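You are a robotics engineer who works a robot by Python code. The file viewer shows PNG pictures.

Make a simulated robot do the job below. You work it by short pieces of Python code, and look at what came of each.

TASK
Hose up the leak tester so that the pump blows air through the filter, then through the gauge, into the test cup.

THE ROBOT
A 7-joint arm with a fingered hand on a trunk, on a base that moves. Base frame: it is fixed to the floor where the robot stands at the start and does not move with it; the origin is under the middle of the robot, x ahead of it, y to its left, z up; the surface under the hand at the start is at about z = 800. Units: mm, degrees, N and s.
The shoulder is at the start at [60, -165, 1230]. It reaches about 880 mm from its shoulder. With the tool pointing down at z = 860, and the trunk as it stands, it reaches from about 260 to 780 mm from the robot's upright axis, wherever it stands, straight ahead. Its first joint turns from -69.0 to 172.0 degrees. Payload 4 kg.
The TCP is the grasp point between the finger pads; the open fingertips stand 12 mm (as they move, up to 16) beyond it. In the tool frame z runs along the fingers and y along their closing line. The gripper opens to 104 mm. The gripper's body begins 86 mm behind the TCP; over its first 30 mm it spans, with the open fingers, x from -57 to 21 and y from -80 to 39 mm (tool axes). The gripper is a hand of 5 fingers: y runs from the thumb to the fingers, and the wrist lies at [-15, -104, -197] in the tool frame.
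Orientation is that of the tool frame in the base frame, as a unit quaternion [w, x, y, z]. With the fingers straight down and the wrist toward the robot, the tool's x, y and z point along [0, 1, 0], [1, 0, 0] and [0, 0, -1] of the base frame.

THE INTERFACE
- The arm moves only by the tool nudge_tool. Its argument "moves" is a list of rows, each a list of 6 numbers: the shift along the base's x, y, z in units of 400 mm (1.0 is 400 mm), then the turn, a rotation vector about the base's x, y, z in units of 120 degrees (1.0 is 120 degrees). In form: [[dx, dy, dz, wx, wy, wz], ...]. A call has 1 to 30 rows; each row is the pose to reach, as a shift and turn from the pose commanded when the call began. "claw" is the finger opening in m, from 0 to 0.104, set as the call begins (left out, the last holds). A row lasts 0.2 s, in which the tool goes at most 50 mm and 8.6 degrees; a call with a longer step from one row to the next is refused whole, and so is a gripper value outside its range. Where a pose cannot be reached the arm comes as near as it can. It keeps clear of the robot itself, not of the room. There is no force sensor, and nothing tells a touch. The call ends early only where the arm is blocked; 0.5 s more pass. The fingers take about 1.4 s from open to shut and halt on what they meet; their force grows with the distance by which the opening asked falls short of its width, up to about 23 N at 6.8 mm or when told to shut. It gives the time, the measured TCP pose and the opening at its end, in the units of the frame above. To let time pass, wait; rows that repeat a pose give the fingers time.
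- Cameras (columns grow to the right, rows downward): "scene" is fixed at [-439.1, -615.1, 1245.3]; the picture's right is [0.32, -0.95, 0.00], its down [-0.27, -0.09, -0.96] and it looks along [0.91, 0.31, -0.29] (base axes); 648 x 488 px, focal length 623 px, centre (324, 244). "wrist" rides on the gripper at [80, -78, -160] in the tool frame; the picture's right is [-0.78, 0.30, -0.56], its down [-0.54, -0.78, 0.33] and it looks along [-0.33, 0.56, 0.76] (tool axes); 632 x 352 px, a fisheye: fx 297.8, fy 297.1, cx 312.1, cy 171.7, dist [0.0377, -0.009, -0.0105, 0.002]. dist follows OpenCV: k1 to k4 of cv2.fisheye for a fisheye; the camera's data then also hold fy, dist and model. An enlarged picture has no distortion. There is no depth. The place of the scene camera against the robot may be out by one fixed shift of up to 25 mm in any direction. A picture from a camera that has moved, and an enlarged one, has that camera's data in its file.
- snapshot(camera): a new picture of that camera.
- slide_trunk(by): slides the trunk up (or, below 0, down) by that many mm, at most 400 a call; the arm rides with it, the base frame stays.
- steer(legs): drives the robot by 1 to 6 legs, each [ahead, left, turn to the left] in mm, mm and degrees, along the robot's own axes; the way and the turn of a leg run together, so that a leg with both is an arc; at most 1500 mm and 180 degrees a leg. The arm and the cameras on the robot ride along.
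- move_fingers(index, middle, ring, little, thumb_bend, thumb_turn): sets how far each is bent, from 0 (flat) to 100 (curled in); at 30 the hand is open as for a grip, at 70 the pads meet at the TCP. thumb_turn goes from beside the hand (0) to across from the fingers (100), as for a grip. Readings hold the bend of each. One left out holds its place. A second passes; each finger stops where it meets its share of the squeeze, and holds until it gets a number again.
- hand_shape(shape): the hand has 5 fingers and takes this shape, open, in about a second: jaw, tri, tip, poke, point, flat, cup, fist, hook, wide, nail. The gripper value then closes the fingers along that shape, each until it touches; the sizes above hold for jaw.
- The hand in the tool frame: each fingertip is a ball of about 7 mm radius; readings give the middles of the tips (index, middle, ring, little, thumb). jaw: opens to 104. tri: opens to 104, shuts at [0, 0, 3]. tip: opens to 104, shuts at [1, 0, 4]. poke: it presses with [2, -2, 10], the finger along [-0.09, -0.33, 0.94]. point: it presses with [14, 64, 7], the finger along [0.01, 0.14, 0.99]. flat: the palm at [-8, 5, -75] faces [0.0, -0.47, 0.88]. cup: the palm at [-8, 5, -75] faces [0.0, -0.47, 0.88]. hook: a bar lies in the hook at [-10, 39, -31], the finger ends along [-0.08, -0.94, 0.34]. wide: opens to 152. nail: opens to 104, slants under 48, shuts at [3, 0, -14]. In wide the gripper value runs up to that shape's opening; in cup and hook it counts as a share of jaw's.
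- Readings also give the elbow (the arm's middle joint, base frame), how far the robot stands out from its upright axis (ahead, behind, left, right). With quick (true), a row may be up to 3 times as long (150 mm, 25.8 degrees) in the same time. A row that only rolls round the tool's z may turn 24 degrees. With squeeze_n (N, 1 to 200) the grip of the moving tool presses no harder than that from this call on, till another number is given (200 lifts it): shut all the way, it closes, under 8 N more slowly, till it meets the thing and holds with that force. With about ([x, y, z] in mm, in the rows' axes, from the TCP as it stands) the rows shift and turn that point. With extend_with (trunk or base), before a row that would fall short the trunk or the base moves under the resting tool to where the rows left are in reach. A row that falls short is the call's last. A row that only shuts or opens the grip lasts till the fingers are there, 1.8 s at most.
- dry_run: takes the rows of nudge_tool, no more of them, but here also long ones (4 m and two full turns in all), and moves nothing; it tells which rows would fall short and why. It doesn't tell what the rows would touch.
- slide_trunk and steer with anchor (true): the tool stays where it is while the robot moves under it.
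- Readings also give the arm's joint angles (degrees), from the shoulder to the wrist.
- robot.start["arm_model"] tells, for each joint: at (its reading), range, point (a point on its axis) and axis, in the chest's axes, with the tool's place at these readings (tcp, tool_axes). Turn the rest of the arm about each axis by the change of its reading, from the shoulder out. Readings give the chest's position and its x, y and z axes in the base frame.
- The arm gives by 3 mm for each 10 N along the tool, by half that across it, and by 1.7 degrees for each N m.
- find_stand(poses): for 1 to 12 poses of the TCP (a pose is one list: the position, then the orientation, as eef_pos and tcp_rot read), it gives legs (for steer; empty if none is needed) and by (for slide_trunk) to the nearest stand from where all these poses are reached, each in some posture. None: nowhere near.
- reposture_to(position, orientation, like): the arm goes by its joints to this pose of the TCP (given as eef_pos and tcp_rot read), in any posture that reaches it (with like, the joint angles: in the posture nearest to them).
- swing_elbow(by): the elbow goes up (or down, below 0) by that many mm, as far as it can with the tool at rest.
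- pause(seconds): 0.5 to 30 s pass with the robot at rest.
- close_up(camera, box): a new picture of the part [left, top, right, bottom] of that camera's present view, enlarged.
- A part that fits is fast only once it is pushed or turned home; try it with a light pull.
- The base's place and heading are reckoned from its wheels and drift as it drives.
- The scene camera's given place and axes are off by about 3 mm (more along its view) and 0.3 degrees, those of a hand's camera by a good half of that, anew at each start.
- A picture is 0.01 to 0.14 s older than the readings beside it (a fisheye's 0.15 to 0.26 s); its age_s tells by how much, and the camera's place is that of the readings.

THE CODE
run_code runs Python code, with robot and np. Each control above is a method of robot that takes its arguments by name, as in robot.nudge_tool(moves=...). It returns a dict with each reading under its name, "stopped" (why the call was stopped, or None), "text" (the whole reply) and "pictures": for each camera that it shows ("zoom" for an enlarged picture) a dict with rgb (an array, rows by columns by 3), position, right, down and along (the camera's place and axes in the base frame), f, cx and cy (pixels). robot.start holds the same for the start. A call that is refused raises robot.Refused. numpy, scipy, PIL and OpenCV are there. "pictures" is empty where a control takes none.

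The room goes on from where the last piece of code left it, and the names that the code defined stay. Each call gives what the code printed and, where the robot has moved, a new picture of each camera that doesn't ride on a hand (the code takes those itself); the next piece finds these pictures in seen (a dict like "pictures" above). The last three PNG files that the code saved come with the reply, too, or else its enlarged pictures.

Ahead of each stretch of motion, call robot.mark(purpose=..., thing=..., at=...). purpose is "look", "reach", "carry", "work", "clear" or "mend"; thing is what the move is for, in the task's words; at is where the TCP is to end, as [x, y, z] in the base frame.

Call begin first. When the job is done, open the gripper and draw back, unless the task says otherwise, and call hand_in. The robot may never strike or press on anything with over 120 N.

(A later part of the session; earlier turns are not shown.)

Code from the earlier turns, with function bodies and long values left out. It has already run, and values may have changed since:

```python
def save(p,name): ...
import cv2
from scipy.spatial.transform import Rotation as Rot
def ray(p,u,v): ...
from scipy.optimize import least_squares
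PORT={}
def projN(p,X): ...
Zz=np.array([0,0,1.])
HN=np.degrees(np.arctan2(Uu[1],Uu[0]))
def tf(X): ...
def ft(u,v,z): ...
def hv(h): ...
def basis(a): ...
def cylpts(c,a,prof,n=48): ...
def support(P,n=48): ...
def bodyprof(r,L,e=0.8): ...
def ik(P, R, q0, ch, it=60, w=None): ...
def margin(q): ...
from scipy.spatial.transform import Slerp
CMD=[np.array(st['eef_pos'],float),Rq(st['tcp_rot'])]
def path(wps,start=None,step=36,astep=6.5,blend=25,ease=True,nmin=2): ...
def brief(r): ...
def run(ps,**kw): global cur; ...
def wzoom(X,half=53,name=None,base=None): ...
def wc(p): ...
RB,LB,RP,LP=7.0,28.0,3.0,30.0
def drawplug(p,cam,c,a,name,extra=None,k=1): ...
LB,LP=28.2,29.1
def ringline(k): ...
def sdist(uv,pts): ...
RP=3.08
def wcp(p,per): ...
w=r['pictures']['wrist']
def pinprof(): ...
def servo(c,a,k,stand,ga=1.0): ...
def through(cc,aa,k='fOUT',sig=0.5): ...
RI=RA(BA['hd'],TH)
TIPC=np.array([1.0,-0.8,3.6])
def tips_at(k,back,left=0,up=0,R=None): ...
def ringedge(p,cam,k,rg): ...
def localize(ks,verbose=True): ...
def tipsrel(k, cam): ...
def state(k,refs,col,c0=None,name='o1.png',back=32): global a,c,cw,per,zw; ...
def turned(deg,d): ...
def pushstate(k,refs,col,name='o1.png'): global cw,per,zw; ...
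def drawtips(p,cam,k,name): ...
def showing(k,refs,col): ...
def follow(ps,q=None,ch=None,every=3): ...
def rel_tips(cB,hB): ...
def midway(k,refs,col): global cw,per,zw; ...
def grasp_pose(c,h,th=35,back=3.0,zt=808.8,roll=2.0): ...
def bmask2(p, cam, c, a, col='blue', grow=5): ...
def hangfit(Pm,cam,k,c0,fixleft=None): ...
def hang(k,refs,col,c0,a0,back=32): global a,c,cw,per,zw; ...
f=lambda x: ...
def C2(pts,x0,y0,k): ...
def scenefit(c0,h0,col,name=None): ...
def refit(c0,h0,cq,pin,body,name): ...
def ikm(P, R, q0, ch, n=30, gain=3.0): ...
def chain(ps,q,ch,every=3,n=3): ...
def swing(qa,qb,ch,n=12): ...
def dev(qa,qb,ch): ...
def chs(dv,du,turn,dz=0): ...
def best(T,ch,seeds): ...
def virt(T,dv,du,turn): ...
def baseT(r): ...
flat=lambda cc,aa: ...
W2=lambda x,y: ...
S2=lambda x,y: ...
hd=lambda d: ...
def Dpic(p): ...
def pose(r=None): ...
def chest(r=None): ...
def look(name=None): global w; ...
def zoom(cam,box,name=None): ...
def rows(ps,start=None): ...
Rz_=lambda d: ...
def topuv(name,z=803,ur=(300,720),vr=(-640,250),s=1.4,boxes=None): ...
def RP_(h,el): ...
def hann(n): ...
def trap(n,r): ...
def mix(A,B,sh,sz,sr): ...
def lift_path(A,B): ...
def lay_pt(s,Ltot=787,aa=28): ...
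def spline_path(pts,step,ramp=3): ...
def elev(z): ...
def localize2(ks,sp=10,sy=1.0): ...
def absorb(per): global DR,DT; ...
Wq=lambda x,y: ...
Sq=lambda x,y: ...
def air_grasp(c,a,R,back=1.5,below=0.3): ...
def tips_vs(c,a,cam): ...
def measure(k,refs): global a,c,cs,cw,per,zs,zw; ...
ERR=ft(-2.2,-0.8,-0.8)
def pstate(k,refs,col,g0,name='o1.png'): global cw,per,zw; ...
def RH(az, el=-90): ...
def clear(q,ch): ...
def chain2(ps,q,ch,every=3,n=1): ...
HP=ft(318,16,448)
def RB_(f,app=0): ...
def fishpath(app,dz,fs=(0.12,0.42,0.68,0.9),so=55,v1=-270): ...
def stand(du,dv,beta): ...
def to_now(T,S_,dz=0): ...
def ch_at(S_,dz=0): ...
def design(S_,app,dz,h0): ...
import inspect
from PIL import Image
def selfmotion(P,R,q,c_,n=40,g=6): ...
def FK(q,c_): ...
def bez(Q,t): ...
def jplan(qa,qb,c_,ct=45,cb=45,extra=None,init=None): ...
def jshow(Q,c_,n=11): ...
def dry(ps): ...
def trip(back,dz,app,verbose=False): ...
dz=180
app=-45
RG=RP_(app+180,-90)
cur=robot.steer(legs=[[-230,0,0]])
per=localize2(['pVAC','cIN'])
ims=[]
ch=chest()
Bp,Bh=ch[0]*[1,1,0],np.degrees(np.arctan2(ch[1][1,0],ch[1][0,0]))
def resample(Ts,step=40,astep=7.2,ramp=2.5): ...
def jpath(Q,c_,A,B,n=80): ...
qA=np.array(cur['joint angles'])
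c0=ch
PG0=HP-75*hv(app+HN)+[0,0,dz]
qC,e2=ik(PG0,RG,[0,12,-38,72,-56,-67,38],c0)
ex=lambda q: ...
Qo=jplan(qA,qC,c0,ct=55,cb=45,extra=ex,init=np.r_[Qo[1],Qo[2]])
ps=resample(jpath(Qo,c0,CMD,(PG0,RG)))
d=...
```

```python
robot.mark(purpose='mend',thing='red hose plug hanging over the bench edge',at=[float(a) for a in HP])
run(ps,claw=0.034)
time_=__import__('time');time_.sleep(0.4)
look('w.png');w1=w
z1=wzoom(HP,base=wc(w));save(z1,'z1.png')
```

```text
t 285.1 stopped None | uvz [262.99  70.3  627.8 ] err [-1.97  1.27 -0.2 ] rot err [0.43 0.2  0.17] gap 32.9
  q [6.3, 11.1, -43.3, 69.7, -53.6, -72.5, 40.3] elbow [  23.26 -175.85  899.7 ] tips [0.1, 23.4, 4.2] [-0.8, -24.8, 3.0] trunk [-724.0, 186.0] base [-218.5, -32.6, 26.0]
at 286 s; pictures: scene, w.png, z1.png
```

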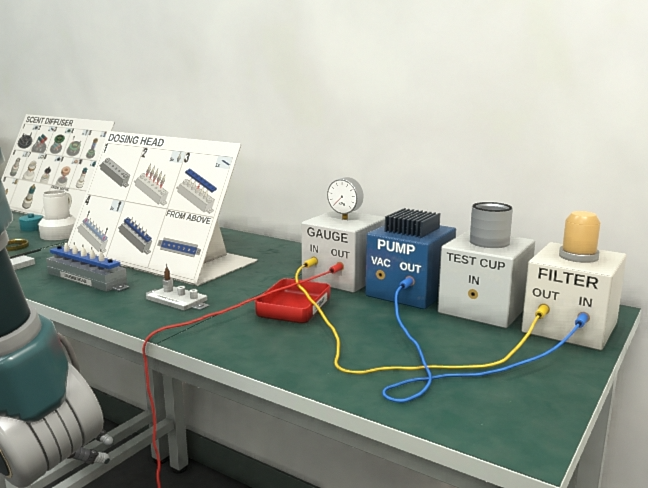

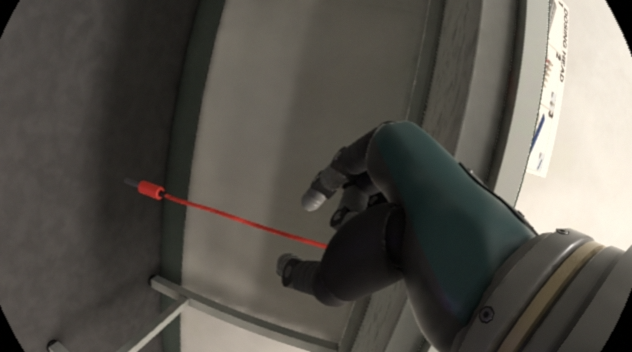

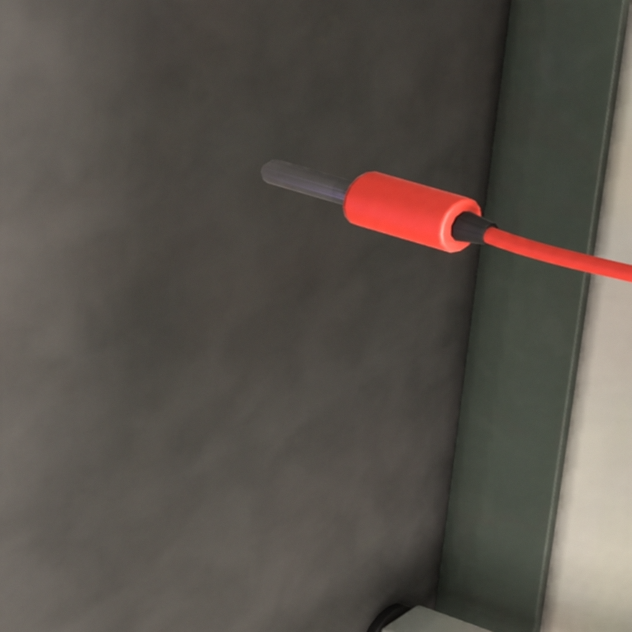

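```python
print(RB,LB,RP,LP,TIPC,ERR)
def rmask(im):
    a=im.astype(float);m=(a[...,0]-np.maximum(a[...,1],a[...,2]))>55
    return cv2.morphologyEx(m.astype(np.uint8),cv2.MORPH_OPEN,np.ones((33,33),np.uint8))
ser=[]
for i in range(14):
    z=wzoom(HP,base=wc(w1));m=rmask(z['rgb']);ys,xs=np.nonzero(m);ser.append(z);print(round(xs.mean(),1),round(ys.mean(),1),len(xs),z.get('age_s'))
    time_.sleep(0.08)
save(z,'z1.png')
```

```text
7.0 28.2 3.08 29.1 [ 1.  -0.8  3.6] [-2.33 -0.2  -0.8 ]
401.8 208.7 5737 0.218
401.5 208.7 5830 0.238
401.4 208.6 5808 0.225
401.3 208.5 5755 0.225
401.7 208.7 5834 0.225
401.7 208.5 5883 0.225
401.4 208.5 5863 0.236
401.4 208.6 5806 0.212
401.4 208.7 5704 0.212
401.5 208.5 5778 0.213
401.7 208.7 5768 0.223
401.4 208.5 5870 0.233
401.5 208.5 5791 0.233
401.7 208.7 5836 0.243
at 290 s; pictures: z1.png
```

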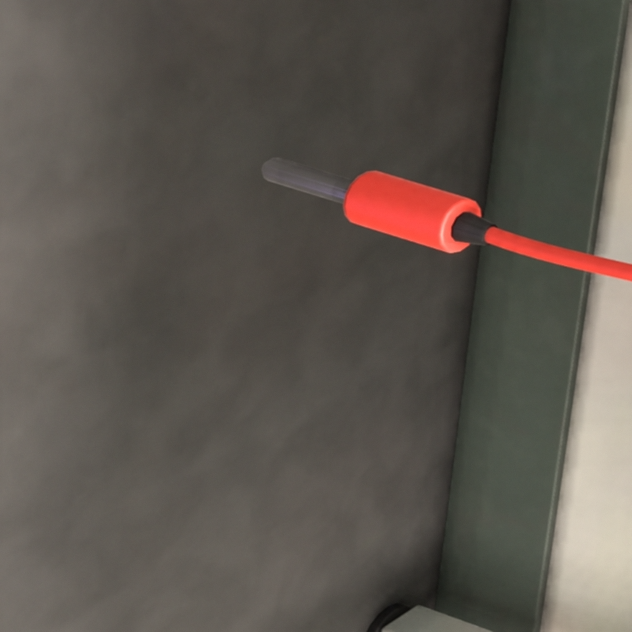

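```python
def redpts(p,cam,c,a,grow=3,thr=None):
    A=p['rgb'].astype(float);d=A[...,0]-np.maximum(A[...,1],A[...,2])
    m=(d>55).astype(np.uint8);core=cv2.erode(m,np.ones((9,9),np.uint8))>0
    t=thr or 0.45*np.median(d[core]);m=(cv2.GaussianBlur(d,(3,3),0)>t).astype(np.uint8)
    m=cv2.morphologyEx(m,cv2.MORPH_OPEN,np.ones((3,3),np.uint8))
    n,lab,stt,cen=cv2.connectedComponentsWithStats(m)
    big=cv2.morphologyEx(m,cv2.MORPH_OPEN,np.ones((35,35),np.uint8))>0
    i=np.bincount(lab[big]).argmax();ys,xs=np.nonzero(lab==i);return np.stack([xs,ys],1).astype(float)
def fitviews(views,c,a,tips=(),wa=0):
    Sb=[(cam,support(Pm)+0.3) for cam,Pm in views];e1,e2=basis(a)
    def un(x):
        aa=a+e1*x[3]/50+e2*x[4]/50;return c+x[:3],aa/np.linalg.norm(aa)
    def f(x,parts=False):
        cc,aa=un(x);o=[]
        for cam,S0 in Sb:
            r=support(projN(cam,cylpts(cc,aa,bodyprof(RB,LB))))-S0
            o.append(r if parts else np.sign(r)*np.sqrt(2.25*np.log1p((r/1.5)**2))*0.7)
        for cam,pts in tips: o.append(sdist(projN(cam,cylpts(cc,aa,pinprof())),np.array(pts,float))/0.7)
        return o if parts else np.concatenate(o+[x[3:]*wa])
    s=least_squares(f,np.zeros(5))
    for r in f(s.x,True): print('  res',np.round(r,1) if len(r)<10 else (round(float(np.mean(r)),2),round(float(np.std(r)),2)))
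    return un(s.x)
z1=z;cam1=wc(z1);M1=redpts(z1,cam1,None,None)
d=ray(cam1,M1.mean(0));print(d)
d=d[1] if isinstance(d,tuple) else d
cH=cam1['position']+d/np.linalg.norm(d)*np.linalg.norm(HP-cam1['position'])
cH,aH=fitviews([(cam1,M1)],cH,-Zz.astype(float),tips=[(cam1,[[261.5,168],[280,158],[276,184]])])
print(tf(cH),tf(aH));drawplug(z1,cam1,cH,aH,'z1.png',k=1.5)
```

```text
Traceback (most recent call last):
  File "code207", line 24, in <module>
    d=ray(cam1,M1.mean(0));print(d)
TypeError: ray() missing 1 required positional argument: 'v'
at 290 s; pictures: none, as the robot has not moved
```

```python
u_,v_=M1.mean(0)
d=cam1['along']+cam1['right']*(u_-cam1['cx'])/cam1['f']+cam1['down']*(v_-cam1['cy'])/cam1['f']
cH=cam1['position']+d/np.linalg.norm(d)*np.linalg.norm(HP-cam1['position'])
cH,aH=fitviews([(cam1,M1)],cH,-np.array([0,0,1.]),tips=[(cam1,[[261.5,168],[280,158],[276,184]])])
print(tf(cH),tf(aH));drawplug(z1,cam1,cH,aH,'z1.png',k=1.5)
```

```text
res (0.14, 0.61)
  res [-0.   0.7  0.7]
[331.98  33.63 446.06] [ 0.  0. -1.]
at 290 s; pictures: z1.png
```

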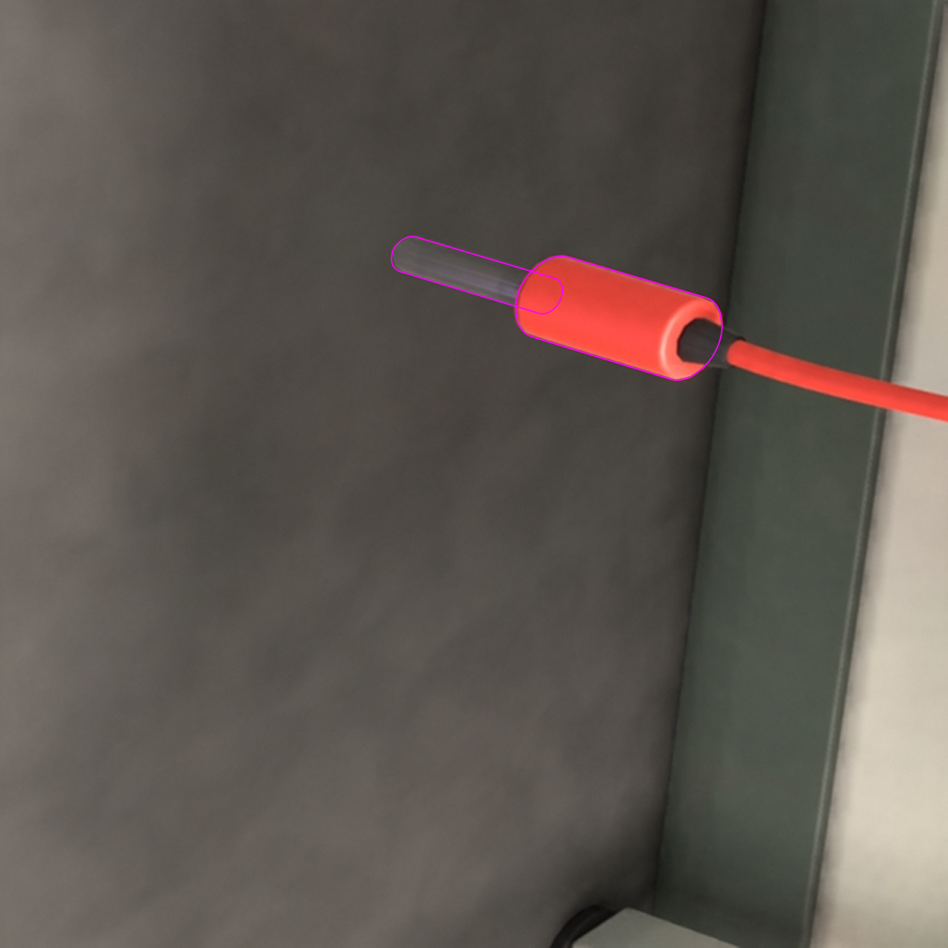

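```python
HP=cH.copy()
robot.mark(purpose='mend',thing='red hose plug hanging over the bench edge',at=[float(a) for a in HP])
Pb=pose()[0].copy()
cur=robot.slide_trunk(by=-178)
CMD[0]=CMD[0]+[0,0,pose()[0][2]-Pb[2]]
brief(cur);time_.sleep(0.4)
look('w.png');w2=w
z2=wzoom(HP,base=wc(w));cam2=wc(z2);drawplug(z2,cam2,cH,aH,'z2.png',k=1.5)
```

```text
t 292.6 stopped None | uvz [263.75  69.06 450.8 ] err [-1.22  0.02 -0.2 ] rot err [0.47 0.18 0.3 ] gap 32.9
  q [6.6, 11.4, -44.2, 69.6, -52.9, -72.9, 40.7] elbow [  26.82 -179.02  721.6 ] tips [0.1, 23.4, 4.2] [-0.8, -24.8, 3.0] trunk [-546.0, 364.0] base [-218.5, -32.6, 26.0]
at 293 s; pictures: scene, w.png, z2.png
```

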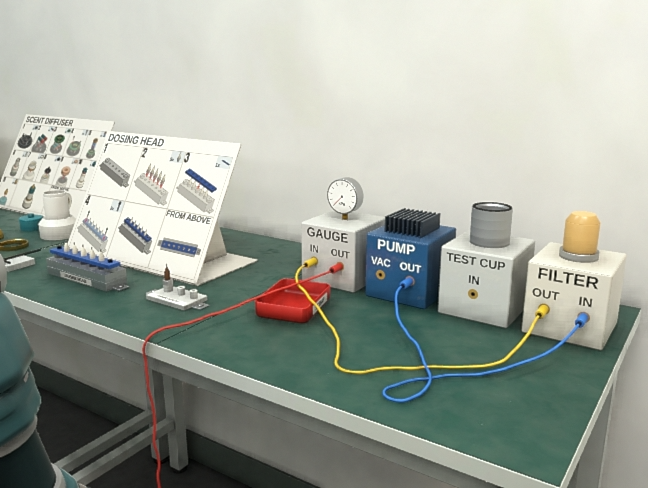

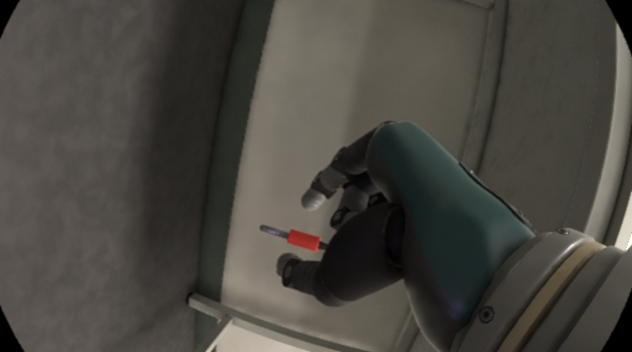

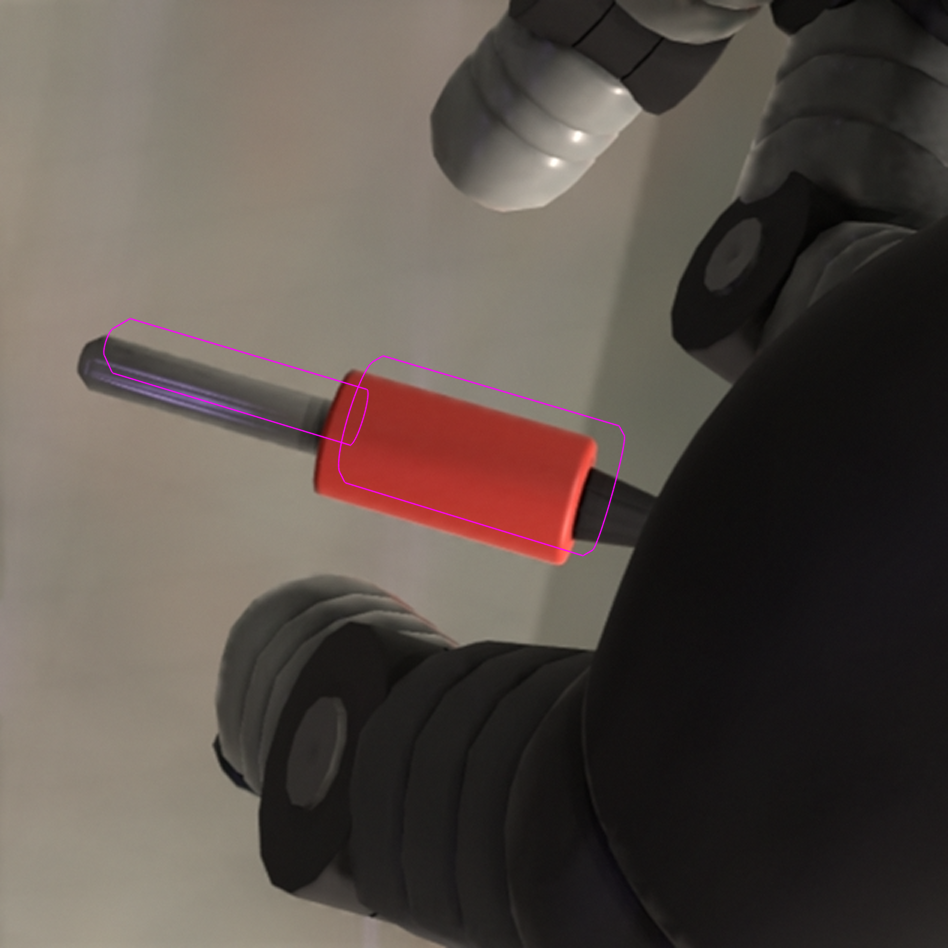

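```python
look();z2=wzoom(HP,base=wc(w));cam2=wc(z2)
M2=redpts(z2,cam2,None,None)
a0=-np.array([0.01,0.01,1.]);a0/=np.linalg.norm(a0)
t2=(cam2,np.array([[78,365],[105,337],[92,390]])/1.5)
t1=(cam1,[[261.5,168],[280,158],[276,184]])
cS,aS=fitviews([(cam2,M2)],cH,a0,tips=[t2]);print('single',tf(cS),tf(aS))
cB,aB=fitviews([(cam1,M1),(cam2,M2)],cH,a0,tips=[t1,t2]);print('both',tf(cB),tf(aB))
drawplug(z2,cam2,cB,aB,'z2.png',k=1.5);drawplug(z1,cam1,cB,aB,'z1.png',k=1.5)
tips_vs(cB,aB,cam2)
print(tf(cam1['position']),tf(cam2['position']))
```

```text
res (0.11, 0.45)
  res [ 0.6 -0.5 -0.5]
single [333.73  30.62 443.57] [-0.03  0.01 -1.  ]
  res (-0.0, 1.67)
  res (-0.24, 7.28)
  res [-0.9 10.1 -8.3]
  res [ 3.7 -5.1  6.4]
both [334.85  31.88 443.56] [-0.04 -0.01 -1.  ]
tip along,right,up [-2.5 -1.2 74.9] z 447.8
tip along,right,up [ -2.1 -49.4  75.4] z 449.2
[ 84.54 142.64 657.46] [ 83.24 141.36 479.95]
at 296 s; pictures: z2.png, z1.png
```

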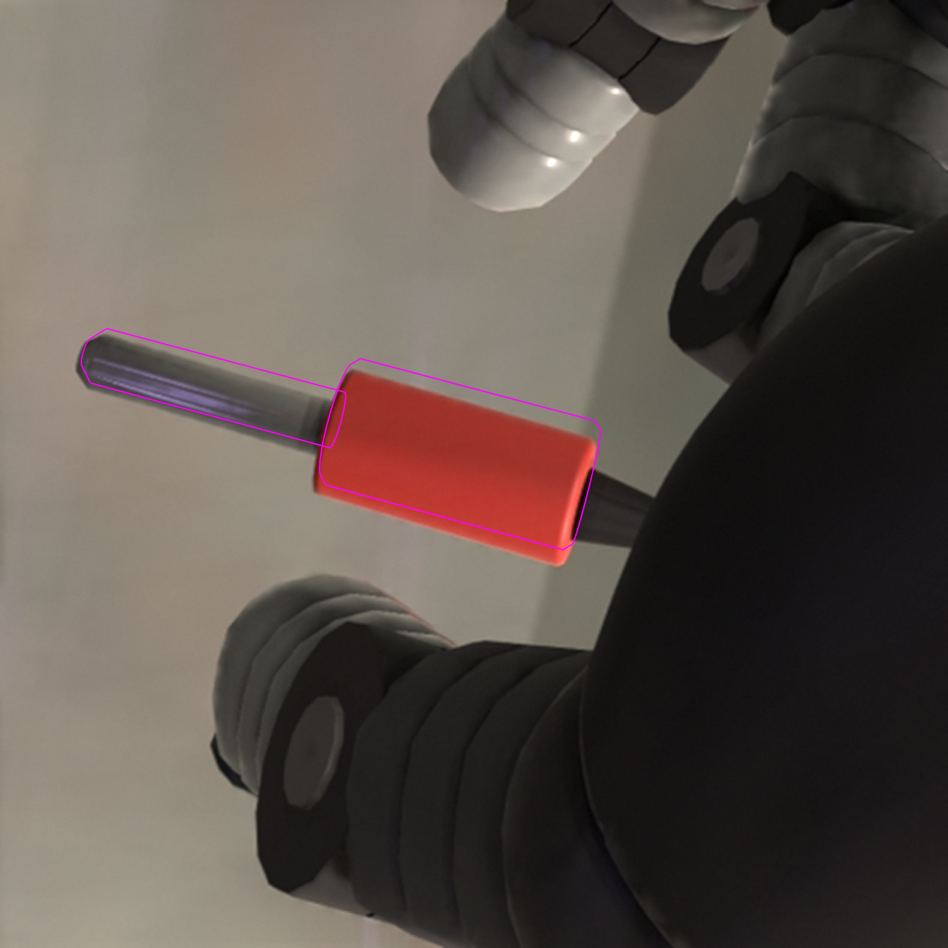

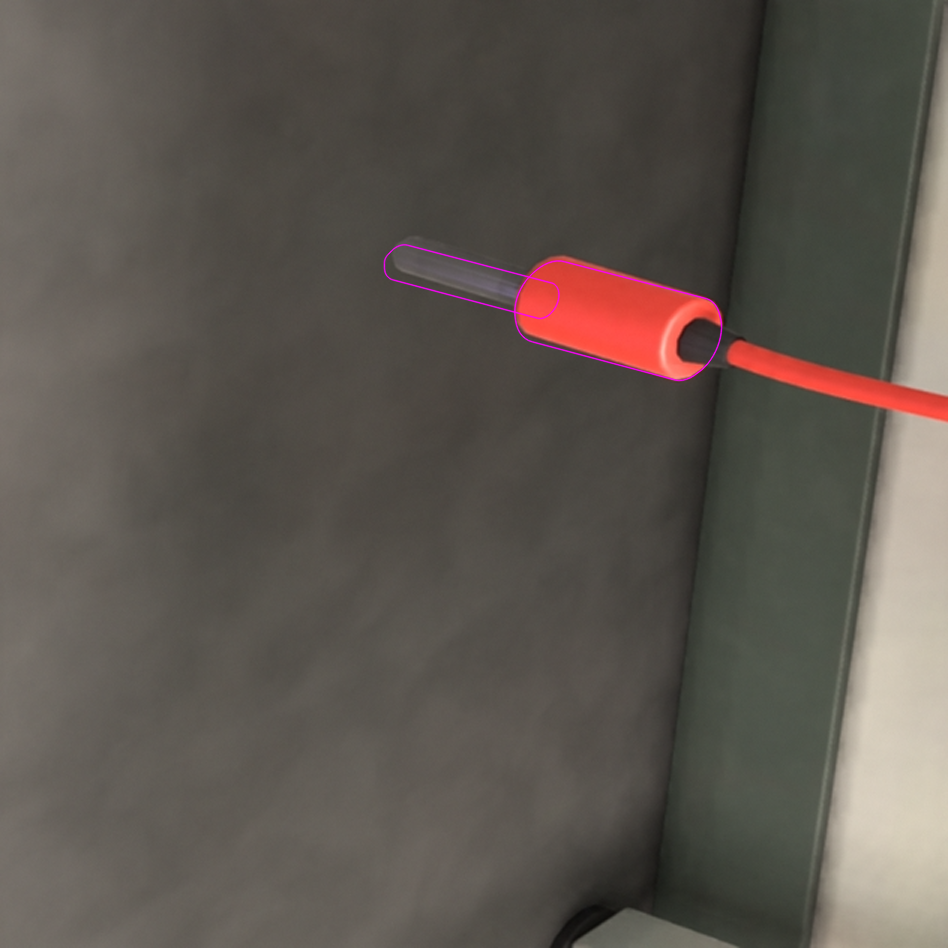

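```python
cH=ft(334.0,30.7,443.6);aH=np.array([0,0,-1.])
Pg,_=air_grasp(cH,aH,RG,back=1.5,below=2.2);Pg=Pg-ft(-1.5,0.5,-0.2)
dn=RG.apply([-0.574,0,0.819])
robot.mark(purpose='mend',thing='red hose plug hanging over the bench edge',at=[float(a) for a in Pg])
ps=path([(Pg-32*dn,RG),(Pg,RG)],step=18,blend=14);print([np.round(tf(p[0])) for p in ps])
run(ps,claw=0.028);time_.sleep(0.5)
look('w.png');z3=wzoom(cH,base=wc(w));cam3=wc(z3);drawplug(z3,cam3,cH,aH,'z3.png',k=1.5);tips_vs(cH,aH,cam3)
```

```text
[array([269.,  68., 451.]), array([279.,  65., 450.]), array([295.,  61., 449.]), array([310.,  55., 448.]), array([322.,  45., 448.]), array([330.,  37., 448.]), array([333.,  34., 448.])]
t 297.8 stopped None | uvz [331.12  35.44 448.4 ] err [-1.75  1.19  0.35] rot err [0.47 0.18 0.3 ] gap 28.8
  q [8.7, 17.0, -40.6, 67.4, -49.2, -65.5, 40.5] elbow [  59.53 -194.19  729.6 ] tips [0.2, 20.8, 4.1] [-0.3, -22.5, 2.4] trunk [-546.0, 364.0] base [-218.5, -32.6, 26.0]
tip along,right,up [-3.4 22.2  1.8] z 447.0
tip along,right,up [ -4.7 -21.1   2.9] z 448.3
at 298 s; pictures: scene, w.png, z3.png
```

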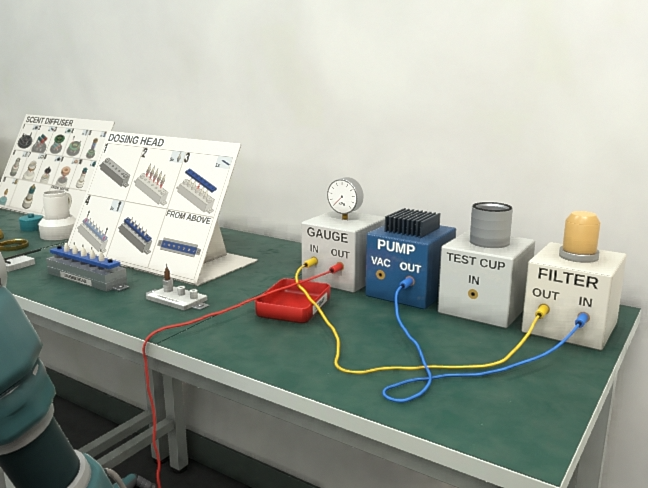

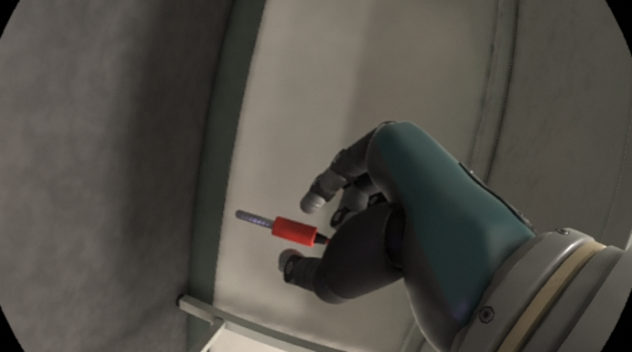

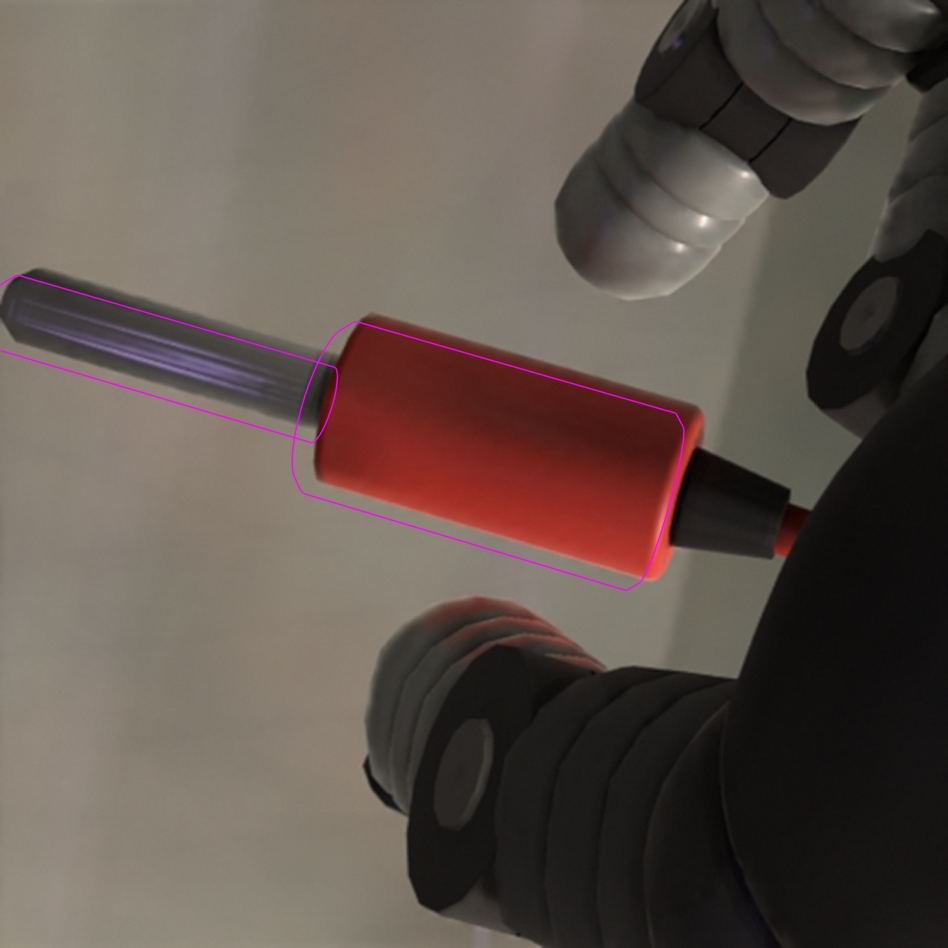

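```python
def redpts2(p,gt=None):
    A=cv2.GaussianBlur(p['rgb'].astype(float),(3,3),0);d=A[...,0]-A[...,1]
    core=cv2.morphologyEx((d>40).astype(np.uint8),cv2.MORPH_OPEN,np.ones((41,41),np.uint8))
    ring=(cv2.dilate(core,np.ones((25,25),np.uint8))>0)&~(cv2.dilate(core,np.ones((15,15),np.uint8))>0)
    gb=np.percentile(A[...,1][ring],70);gc=np.median(A[...,1][core>0]);t=gt or (gb+gc)/2
    m=(((A[...,1]<t)&(d>14))|(d>70)).astype(np.uint8)&cv2.dilate(core,np.ones((31,31),np.uint8))
    m=cv2.morphologyEx(m,cv2.MORPH_OPEN,np.ones((3,3),np.uint8))
    n,lab,stt,cen=cv2.connectedComponentsWithStats(m);i=1+np.argmax(stt[1:,4]);ys,xs=np.nonzero(lab==i);return np.stack([xs,ys],1).astype(float)
look();z3=wzoom(cH+[0,0,-8],base=wc(w));cam3=wc(z3);M3=redpts2(z3)
c3,a3=fitviews([(cam3,M3)],cH,a0);print(tf(c3),tf(a3));tips_vs(c3,a3,cam3)
drawplug(z3,cam3,c3,a3,'z3.png',k=1.5)
c2_,a2_=fitviews([(cam2,redpts2(z2))],cH,a0,tips=[t2]);print(tf(c2_),tf(a2_))
print('ranges',np.linalg.norm(c3-cam3['position']),np.linalg.norm(c2_-cam3['position']),np.linalg.norm(cB-cam3['position']))
```

```text
res (0.13, 0.9)
[334.4   31.67 445.05] [-0. -0. -1.]
tip along,right,up [-2.1 21.3  1.5] z 447.1
tip along,right,up [ -3.3 -22.    2.6] z 448.4
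  res (0.1, 0.6)
  res [ 0.5 -0.6 -0.3]
[332.52  31.19 443.56] [ 0.   -0.01 -1.  ]
ranges 199.91360044065524 198.64620788565495 200.50490349853314
at 301 s; pictures: z3.png
```

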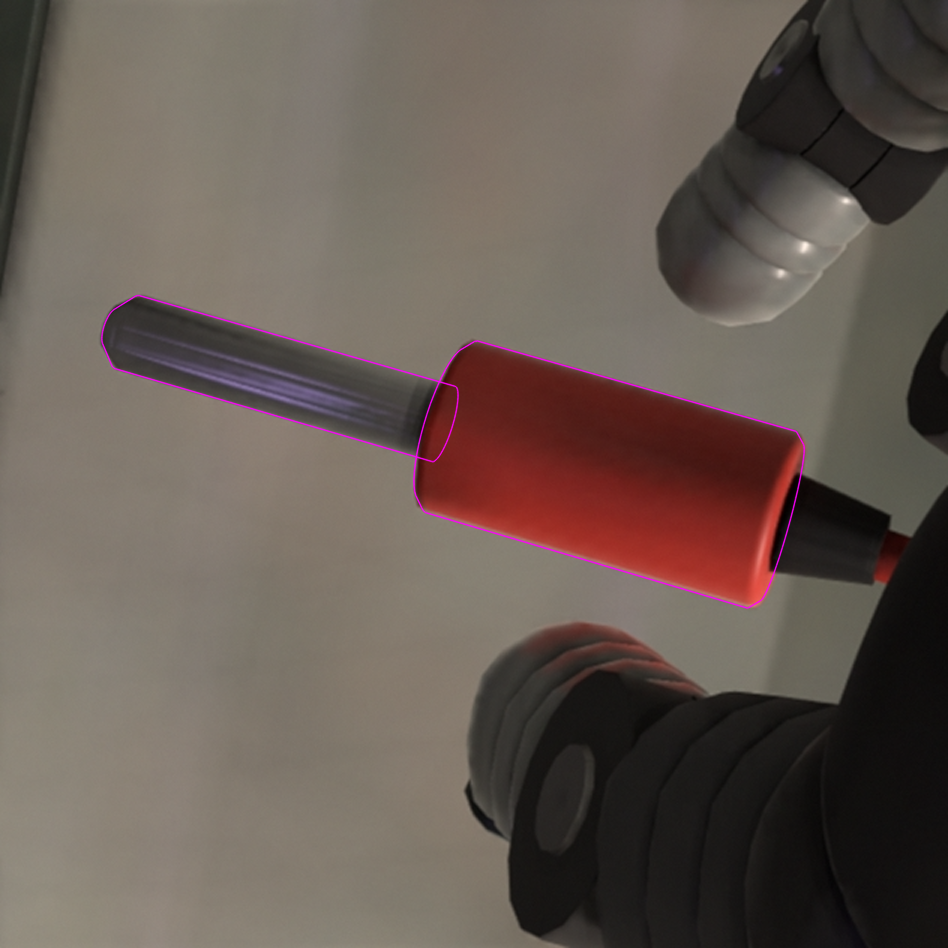

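```python
ch=chest();qG=np.array(cur['joint angles'])
def jplan3(qa,qb,c_,ct,cb,extra,init,wl=1/150):
    ts=np.linspace(0,1,21)
    def f(x):
        Q=[qa,x[:7],x[7:14],x[14:],qb];qs=bez(Q,ts);r=list((np.diff(Q,2,axis=0)/25).ravel());Ps=[]
        for q in qs:
            a,b=clear(q,c_);P=FK(q,c_)[0];Ps.append(P)
            r+=[max(0,ct-a)/4,max(0,cb-b)/6,max(0,16-margin(q).min())/3]+extra(q,tf(P))
        r+=list(np.linalg.norm(np.diff(Ps,axis=0),axis=1)*wl*4)
        return np.array(r)
    s=least_squares(f,init,diff_step=1e-3,max_nfev=25);x=s.x;print('cost',round(s.cost,1))
    return [qa,x[:7],x[7:14],x[14:],qb]
TI=tips_at('cIN',75,0,10)
qI,e3=ik(*TI,[30,30,25,75,-30,-80,90],ch);print(np.round(qI),e3)
ex3=lambda q,P:[max(0,q[5]+35)/4,max(0,-400-P[1])/10,max(0,P[1]-130)/10]
Qb=jplan3(qG,qI,ch,45,45,ex3,np.r_[[0,15,-40,105,-55,-80,55],[10,25,-30,140,-45,-90,75],[25,30,5,120,-35,-95,90]].astype(float));jshow(Qb,ch,13)
```

```text
[ 35.  41.  35.  73. -26. -86.  87.] 2.813996108921834e-05
cost 27.2
[  9  17 -41  67 -49 -66  40] tcp [329.  37. 450.] pin 120 -90 el [  55. -195.  731.] wr [147.  70. 576.] clr [151. 102.]
[  2  20 -44  85 -64 -74  51] tcp [294.  62. 536.] pin 46 -71 el [  37. -234.  731.] wr [ 86.  63. 620.] clr [ 95. 103.]
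[ -3  22 -45 100 -75 -81  60] tcp [261.  66. 625.] pin 52 -53 el [  24. -262.  734.] wr [ 42.  51. 671.] clr [71. 88.]
[ -7  24 -45 112 -84 -87  68] tcp [242.  51. 705.] pin 53 -35 el [  16. -282.  738.] wr [ 19.  38. 720.] clr [67. 74.]
[ -8  25 -43 121 -90 -92  74] tcp [240.  24. 770.] pin 51 -21 el [  15. -294.  742.] wr [ 16.  26. 761.] clr [60. 73.]
[ -9  27 -39 126 -92 -96  80] tcp [251.  -6. 819.] pin 48 -9 el [  19. -299.  746.] wr [ 30.  18. 793.] clr [46. 84.]
[ -7  28 -34 129 -92 -98  84] tcp [276. -34. 852.] pin 43 0 el [  31. -298.  748.] wr [ 61.  14. 815.] clr [ 49. 105.]
[  -4   29  -26  127  -88 -100   88] tcp [315. -62. 875.] pin 37 6 el [  49. -293.  751.] wr [108.  12. 833.] clr [ 62. 138.]
[   0   30  -17  123  -81 -100   90] tcp [371. -96. 893.] pin 29 9 el [  75. -283.  757.] wr [176.   6. 853.] clr [ 59. 161.]
[  7  32  -6 115 -72 -99  91] tcp [ 441. -147.  906.] pin 20 10 el [ 107. -271.  768.] wr [262. -14. 884.] clr [ 52. 182.]
[ 14  34   6 104 -59 -96  90] tcp [ 514. -222.  913.] pin 10 7 el [ 144. -258.  788.] wr [356. -64. 930.] clr [ 46. 208.]
[ 24  37  20  90 -44 -92  89] tcp [ 574. -310.  900.] pin 2 3 el [ 182. -247.  817.] wr [ 439. -152.  982.] clr [ 49. 239.]
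[ 35  41  35  73 -26 -86  87] tcp [ 619. -374.  865.] pin 0 0 el [ 218. -242.  857.] wr [ 494. -269. 1018.] clr [ 49. 271.]
at 301 s; pictures: none, as the robot has not moved
```

```python
for hh,bk in((-25,75),(-30,75),(-25,95),(-20,75)):
    Rh=Rot.from_euler('z',hh,degrees=True)*RI;T=tips_at('cIN',bk,10,14,R=Rh)
    q,e=ikm(*T,qI,ch);print(hh,bk,np.round(q),round(e,3),np.round(clear(q,ch)))
Rh=Rot.from_euler('z',-24,degrees=True)*RI;TH=tips_at('cIN',78,10,14,R=Rh)
qH,e=ik(*TH,qI,ch);print(np.round(qH),e)
Qb2=jplan3(qG,qH,ch,48,45,ex3,np.r_[Qb[1],Qb[2],Qb[3]]);jshow(Qb2,ch,13)
carry=resample(jpath(Qb2,ch,CMD,TH),step=38,astep=6.5,ramp=3);print(len(carry))
dry(carry[:30]);
```

```text
-25 75 [ 68.  23.  63.  55. -90. -74. 101.] 0.0 [ 53. 289.]
-30 75 [ 71.  24.  64.  50. -96. -76. 109.] 0.0 [ 53. 295.]
-25 95 [ 67.  19.  64.  63. -90. -73.  97.] 0.0 [ 53. 281.]
-20 75 [ 67.  21.  63.  60. -86. -71.  94.] 0.0 [ 53. 284.]
[ 48.  39.  26.  58. -44. -96. 109.] 7.664901717528808e-05
cost 30.0
[  9  17 -41  67 -49 -66  40] tcp [329.  37. 450.] pin 120 -90 el [  55. -195.  731.] wr [147.  70. 576.] clr [151. 102.]
[  3  20 -44  87 -63 -72  51] tcp [293.  78. 542.] pin 55 -70 el [  40. -232.  731.] wr [ 87.  69. 630.] clr [ 89. 104.]
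[ -2  23 -45 103 -73 -78  61] tcp [262.  89. 637.] pin 60 -50 el [  30. -258.  734.] wr [ 46.  59. 688.] clr [65. 93.]
[ -4  25 -45 115 -81 -83  70] tcp [249.  77. 724.] pin 60 -32 el [  28. -276.  739.] wr [ 28.  45. 741.] clr [58. 84.]
[ -5  26 -43 123 -86 -88  77] tcp [253.  52. 795.] pin 58 -16 el [  31. -285.  743.] wr [ 30.  33. 783.] clr [51. 88.]
[ -4  28 -39 128 -89 -91  84] tcp [269.  23. 848.] pin 54 -2 el [  42. -287.  747.] wr [ 48.  26. 814.] clr [ 51. 103.]
[ -1  29 -33 129 -89 -95  90] tcp [299.  -6. 888.] pin 49 9 el [  59. -283.  751.] wr [ 83.  25. 837.] clr [ 80. 128.]
[  3  30 -26 126 -86 -97  95] tcp [342. -36. 918.] pin 42 17 el [  83. -273.  757.] wr [137.  27. 856.] clr [ 90. 163.]
[  9  32 -18 119 -81 -99  99] tcp [401. -76. 944.] pin 32 23 el [ 113. -260.  768.] wr [211.  24. 881.] clr [ 77. 182.]
[ 17  33  -8 109 -75 -99 103] tcp [ 470. -136.  964.] pin 18 26 el [ 147. -243.  786.] wr [302.   5. 917.] clr [ 57. 205.]
[ 26  35   2  95 -66 -99 106] tcp [ 537. -220.  969.] pin 1 25 el [ 183. -227.  812.] wr [399. -44. 963.] clr [ 45. 233.]
[ 36  37  14  78 -55 -98 108] tcp [ 587. -312.  941.] pin -15 16 el [ 218. -212.  849.] wr [ 484. -125. 1006.] clr [ 46. 262.]
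[ 48  39  26  58 -44 -96 109] tcp [ 616. -363.  869.] pin -24 0 el [ 250. -202.  896.] wr [ 544. -216. 1022.] clr [ 48. 289.]
36
every row is in reach
at 304 s; pictures: scene
```

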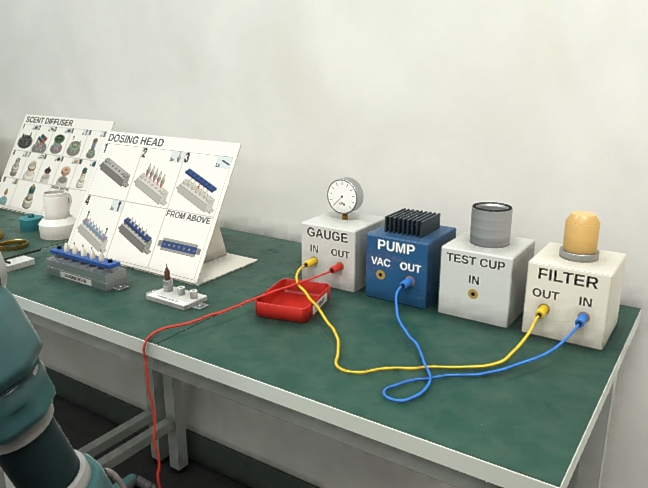

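```python
def jpath2(Q,c_,A,B,n=80,pw=4):
    t=np.linspace(0,1,n);Ts=[FK(q,c_) for q in bez(Q,t)]
    dA,dB=A[0]-Ts[0][0],B[0]-Ts[-1][0];rA,rB=(A[1]*Ts[0][1].inv()).as_rotvec(),(B[1]*Ts[-1][1].inv()).as_rotvec()
    return [(P+dA*(1-s)+dB*s**pw,Rot.from_rotvec(rA*(1-s)+rB*s**pw)*R) for (P,R),s in zip(Ts,t)]
Qm=[0.6*a+0.4*b for a,b in zip(Qb,Qb2)]
Tm=jpath2(Qm,ch,CMD,TH)
carry=resample(Tm,step=46,astep=8.0,ramp=3);print(len(carry))
rw=np.array(rows(carry));print(np.round(np.linalg.norm(np.diff(np.vstack([np.zeros(3),rw[:,:3]]),axis=0),axis=1)*400))
chain2(carry,qG,ch,every=2)
dry(carry[:30])
dry(carry[1::2]+[carry[-1],tips_at('cIN',50),tips_at('cIN',15)]);
```

```text
29
[ 7. 20. 34. 41. 40. 40. 39. 37. 36. 35. 35. 34. 35. 37. 42. 45. 45. 45. 45. 45. 45. 44. 39. 34. 29. 24. 18.  9.  3.]
0 [  9  18 -42  68 -50 -66  42] m 41 e 0.0 tcp [331.  37. 454.] elbow [  58. -198.  732.] wrist [146.  68. 576.] clr [149. 106.]
2 [  6  20 -44  78 -57 -71  48] m 43 e 0.0 tcp [312.  56. 500.] elbow [  52. -219.  733.] wrist [112.  67. 601.] clr [118. 109.]
4 [  0  21 -44  92 -68 -76  55] m 39 e 0.0 tcp [282.  72. 574.] elbow [  34. -246.  732.] wrist [ 70.  60. 643.] clr [ 74. 106.]
6 [ -5  22 -43 104 -78 -79  62] m 36 e 0.0 tcp [259.  71. 649.] elbow [  17. -267.  734.] wrist [ 40.  50. 688.] clr [69. 83.]
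8 [ -8  22 -41 114 -86 -82  69] m 30 e 0.0 tcp [247.  57. 720.] elbow [   2. -282.  736.] wrist [ 25.  38. 732.] clr [58. 70.]
10 [-11  22 -37 122 -92 -85  76] m 22 e 0.0 tcp [249.  30. 785.] elbow [  -7. -289.  737.] wrist [ 25.  27. 772.] clr [52. 67.]
12 [-11  21 -31 127 -95 -87  84] m 17 e 0.0 tcp [268.  -4. 841.] elbow [  -9. -286.  736.] wrist [ 48.  21. 807.] clr [44. 78.]
14 [ -6  20 -21 126 -94 -89  89] m 18 e 0.0 tcp [317. -44. 886.] elbow [  10. -263.  731.] wrist [109.  23. 836.] clr [73. 97.]
16 [  4  18  -8 118 -89 -89  91] m 26 e 0.0 tcp [389. -90. 915.] elbow [  48. -225.  732.] wrist [203.  23. 865.] clr [ 62. 108.]
18 [ 14  18   3 108 -85 -88  92] m 27 e 0.0 tcp [ 459. -145.  932.] elbow [  94. -188.  746.] wrist [298.   6. 899.] clr [ 47. 136.]
20 [ 26  19  14  95 -81 -88  92] m 27 e 0.0 tcp [ 519. -213.  938.] elbow [ 143. -158.  775.] wrist [387. -32. 940.] clr [ 37. 176.]
22 [ 37  22  24  82 -76 -88  94] m 27 e 0.0 tcp [ 564. -281.  929.] elbow [ 190. -139.  816.] wrist [462. -88. 978.] clr [ 43. 220.]
24 [ 47  25  33  70 -72 -88  98] m 27 e 0.0 tcp [ 593. -332.  906.] elbow [ 226. -134.  860.] wrist [ 511. -148. 1006.] clr [ 43. 255.]
26 [ 55  28  41  60 -68 -86 101] m 29 e 0.0 tcp [ 611. -358.  879.] elbow [ 249. -137.  896.] wrist [ 538. -199. 1019.] clr [ 48. 278.]
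28 [ 57  29  45  58 -68 -85 102] m 30 e 0.0 tcp [ 616. -362.  869.] elbow [ 255. -136.  909.] wrist [ 544. -216. 1022.] clr [ 53. 284.]
every row is in reach
every row is in reach
at 307 s; pictures: scene
```

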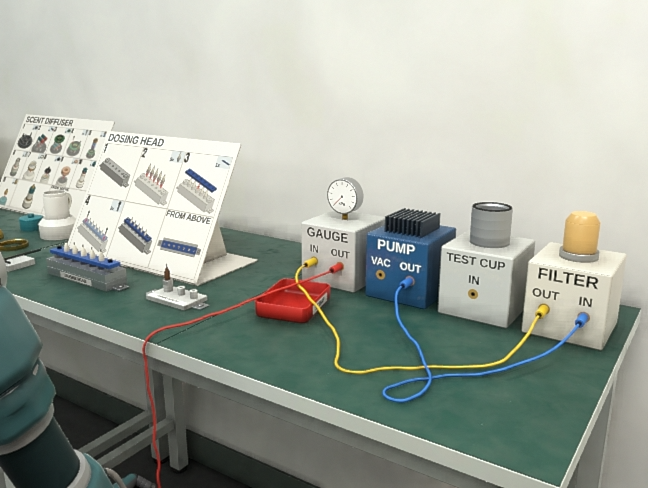

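```python
look();z3=wzoom(cH+[0,0,-8],base=wc(w));cam3=wc(z3)
c3,a3=fitviews([(cam3,redpts2(z3))],c3,a0);m_,_=tips_vs(c3,a3,cam3)
if 0.8<m_[2]<3.2 and abs(m_[1])<4:
    robot.mark(purpose='mend',thing='red hose plug hanging over the bench edge',at=[float(a) for a in CMD[0]])
    run([(CMD[0],CMD[1])]*5,claw=0.0,squeeze_n=10)
    look('w.png');z4=wzoom(cH+[0,0,-8],base=wc(w));cam4=wc(z4);drawplug(z4,cam4,c3,a3,'z4.png',k=1.5);tips_vs(c3,a3,cam4)
```

```text
res (0.13, 0.91)
tip along,right,up [-2.  21.3  1.7] z 447.1
tip along,right,up [ -3.4 -22.    2.8] z 448.4
t 312.1 stopped None | uvz [333.88  35.57 447.6 ] err [ 1.02  1.32 -0.45] rot err [0.43 0.2  0.17] gap 8.8
  q [8.9, 17.0, -40.6, 67.1, -49.2, -65.4, 40.6] elbow [  58.98 -192.16  730.7 ] tips [1.2, 8.6, 4.1] [-1.0, -13.5, 3.7] trunk [-546.0, 364.0] base [-218.5, -32.6, 26.0]
tip along,right,up [ 0.6 10.   2.3] z 444.4
tip along,right,up [ -1.4 -12.1   1.3] z 446.4
at 312 s; pictures: scene, w.png, z4.png
```

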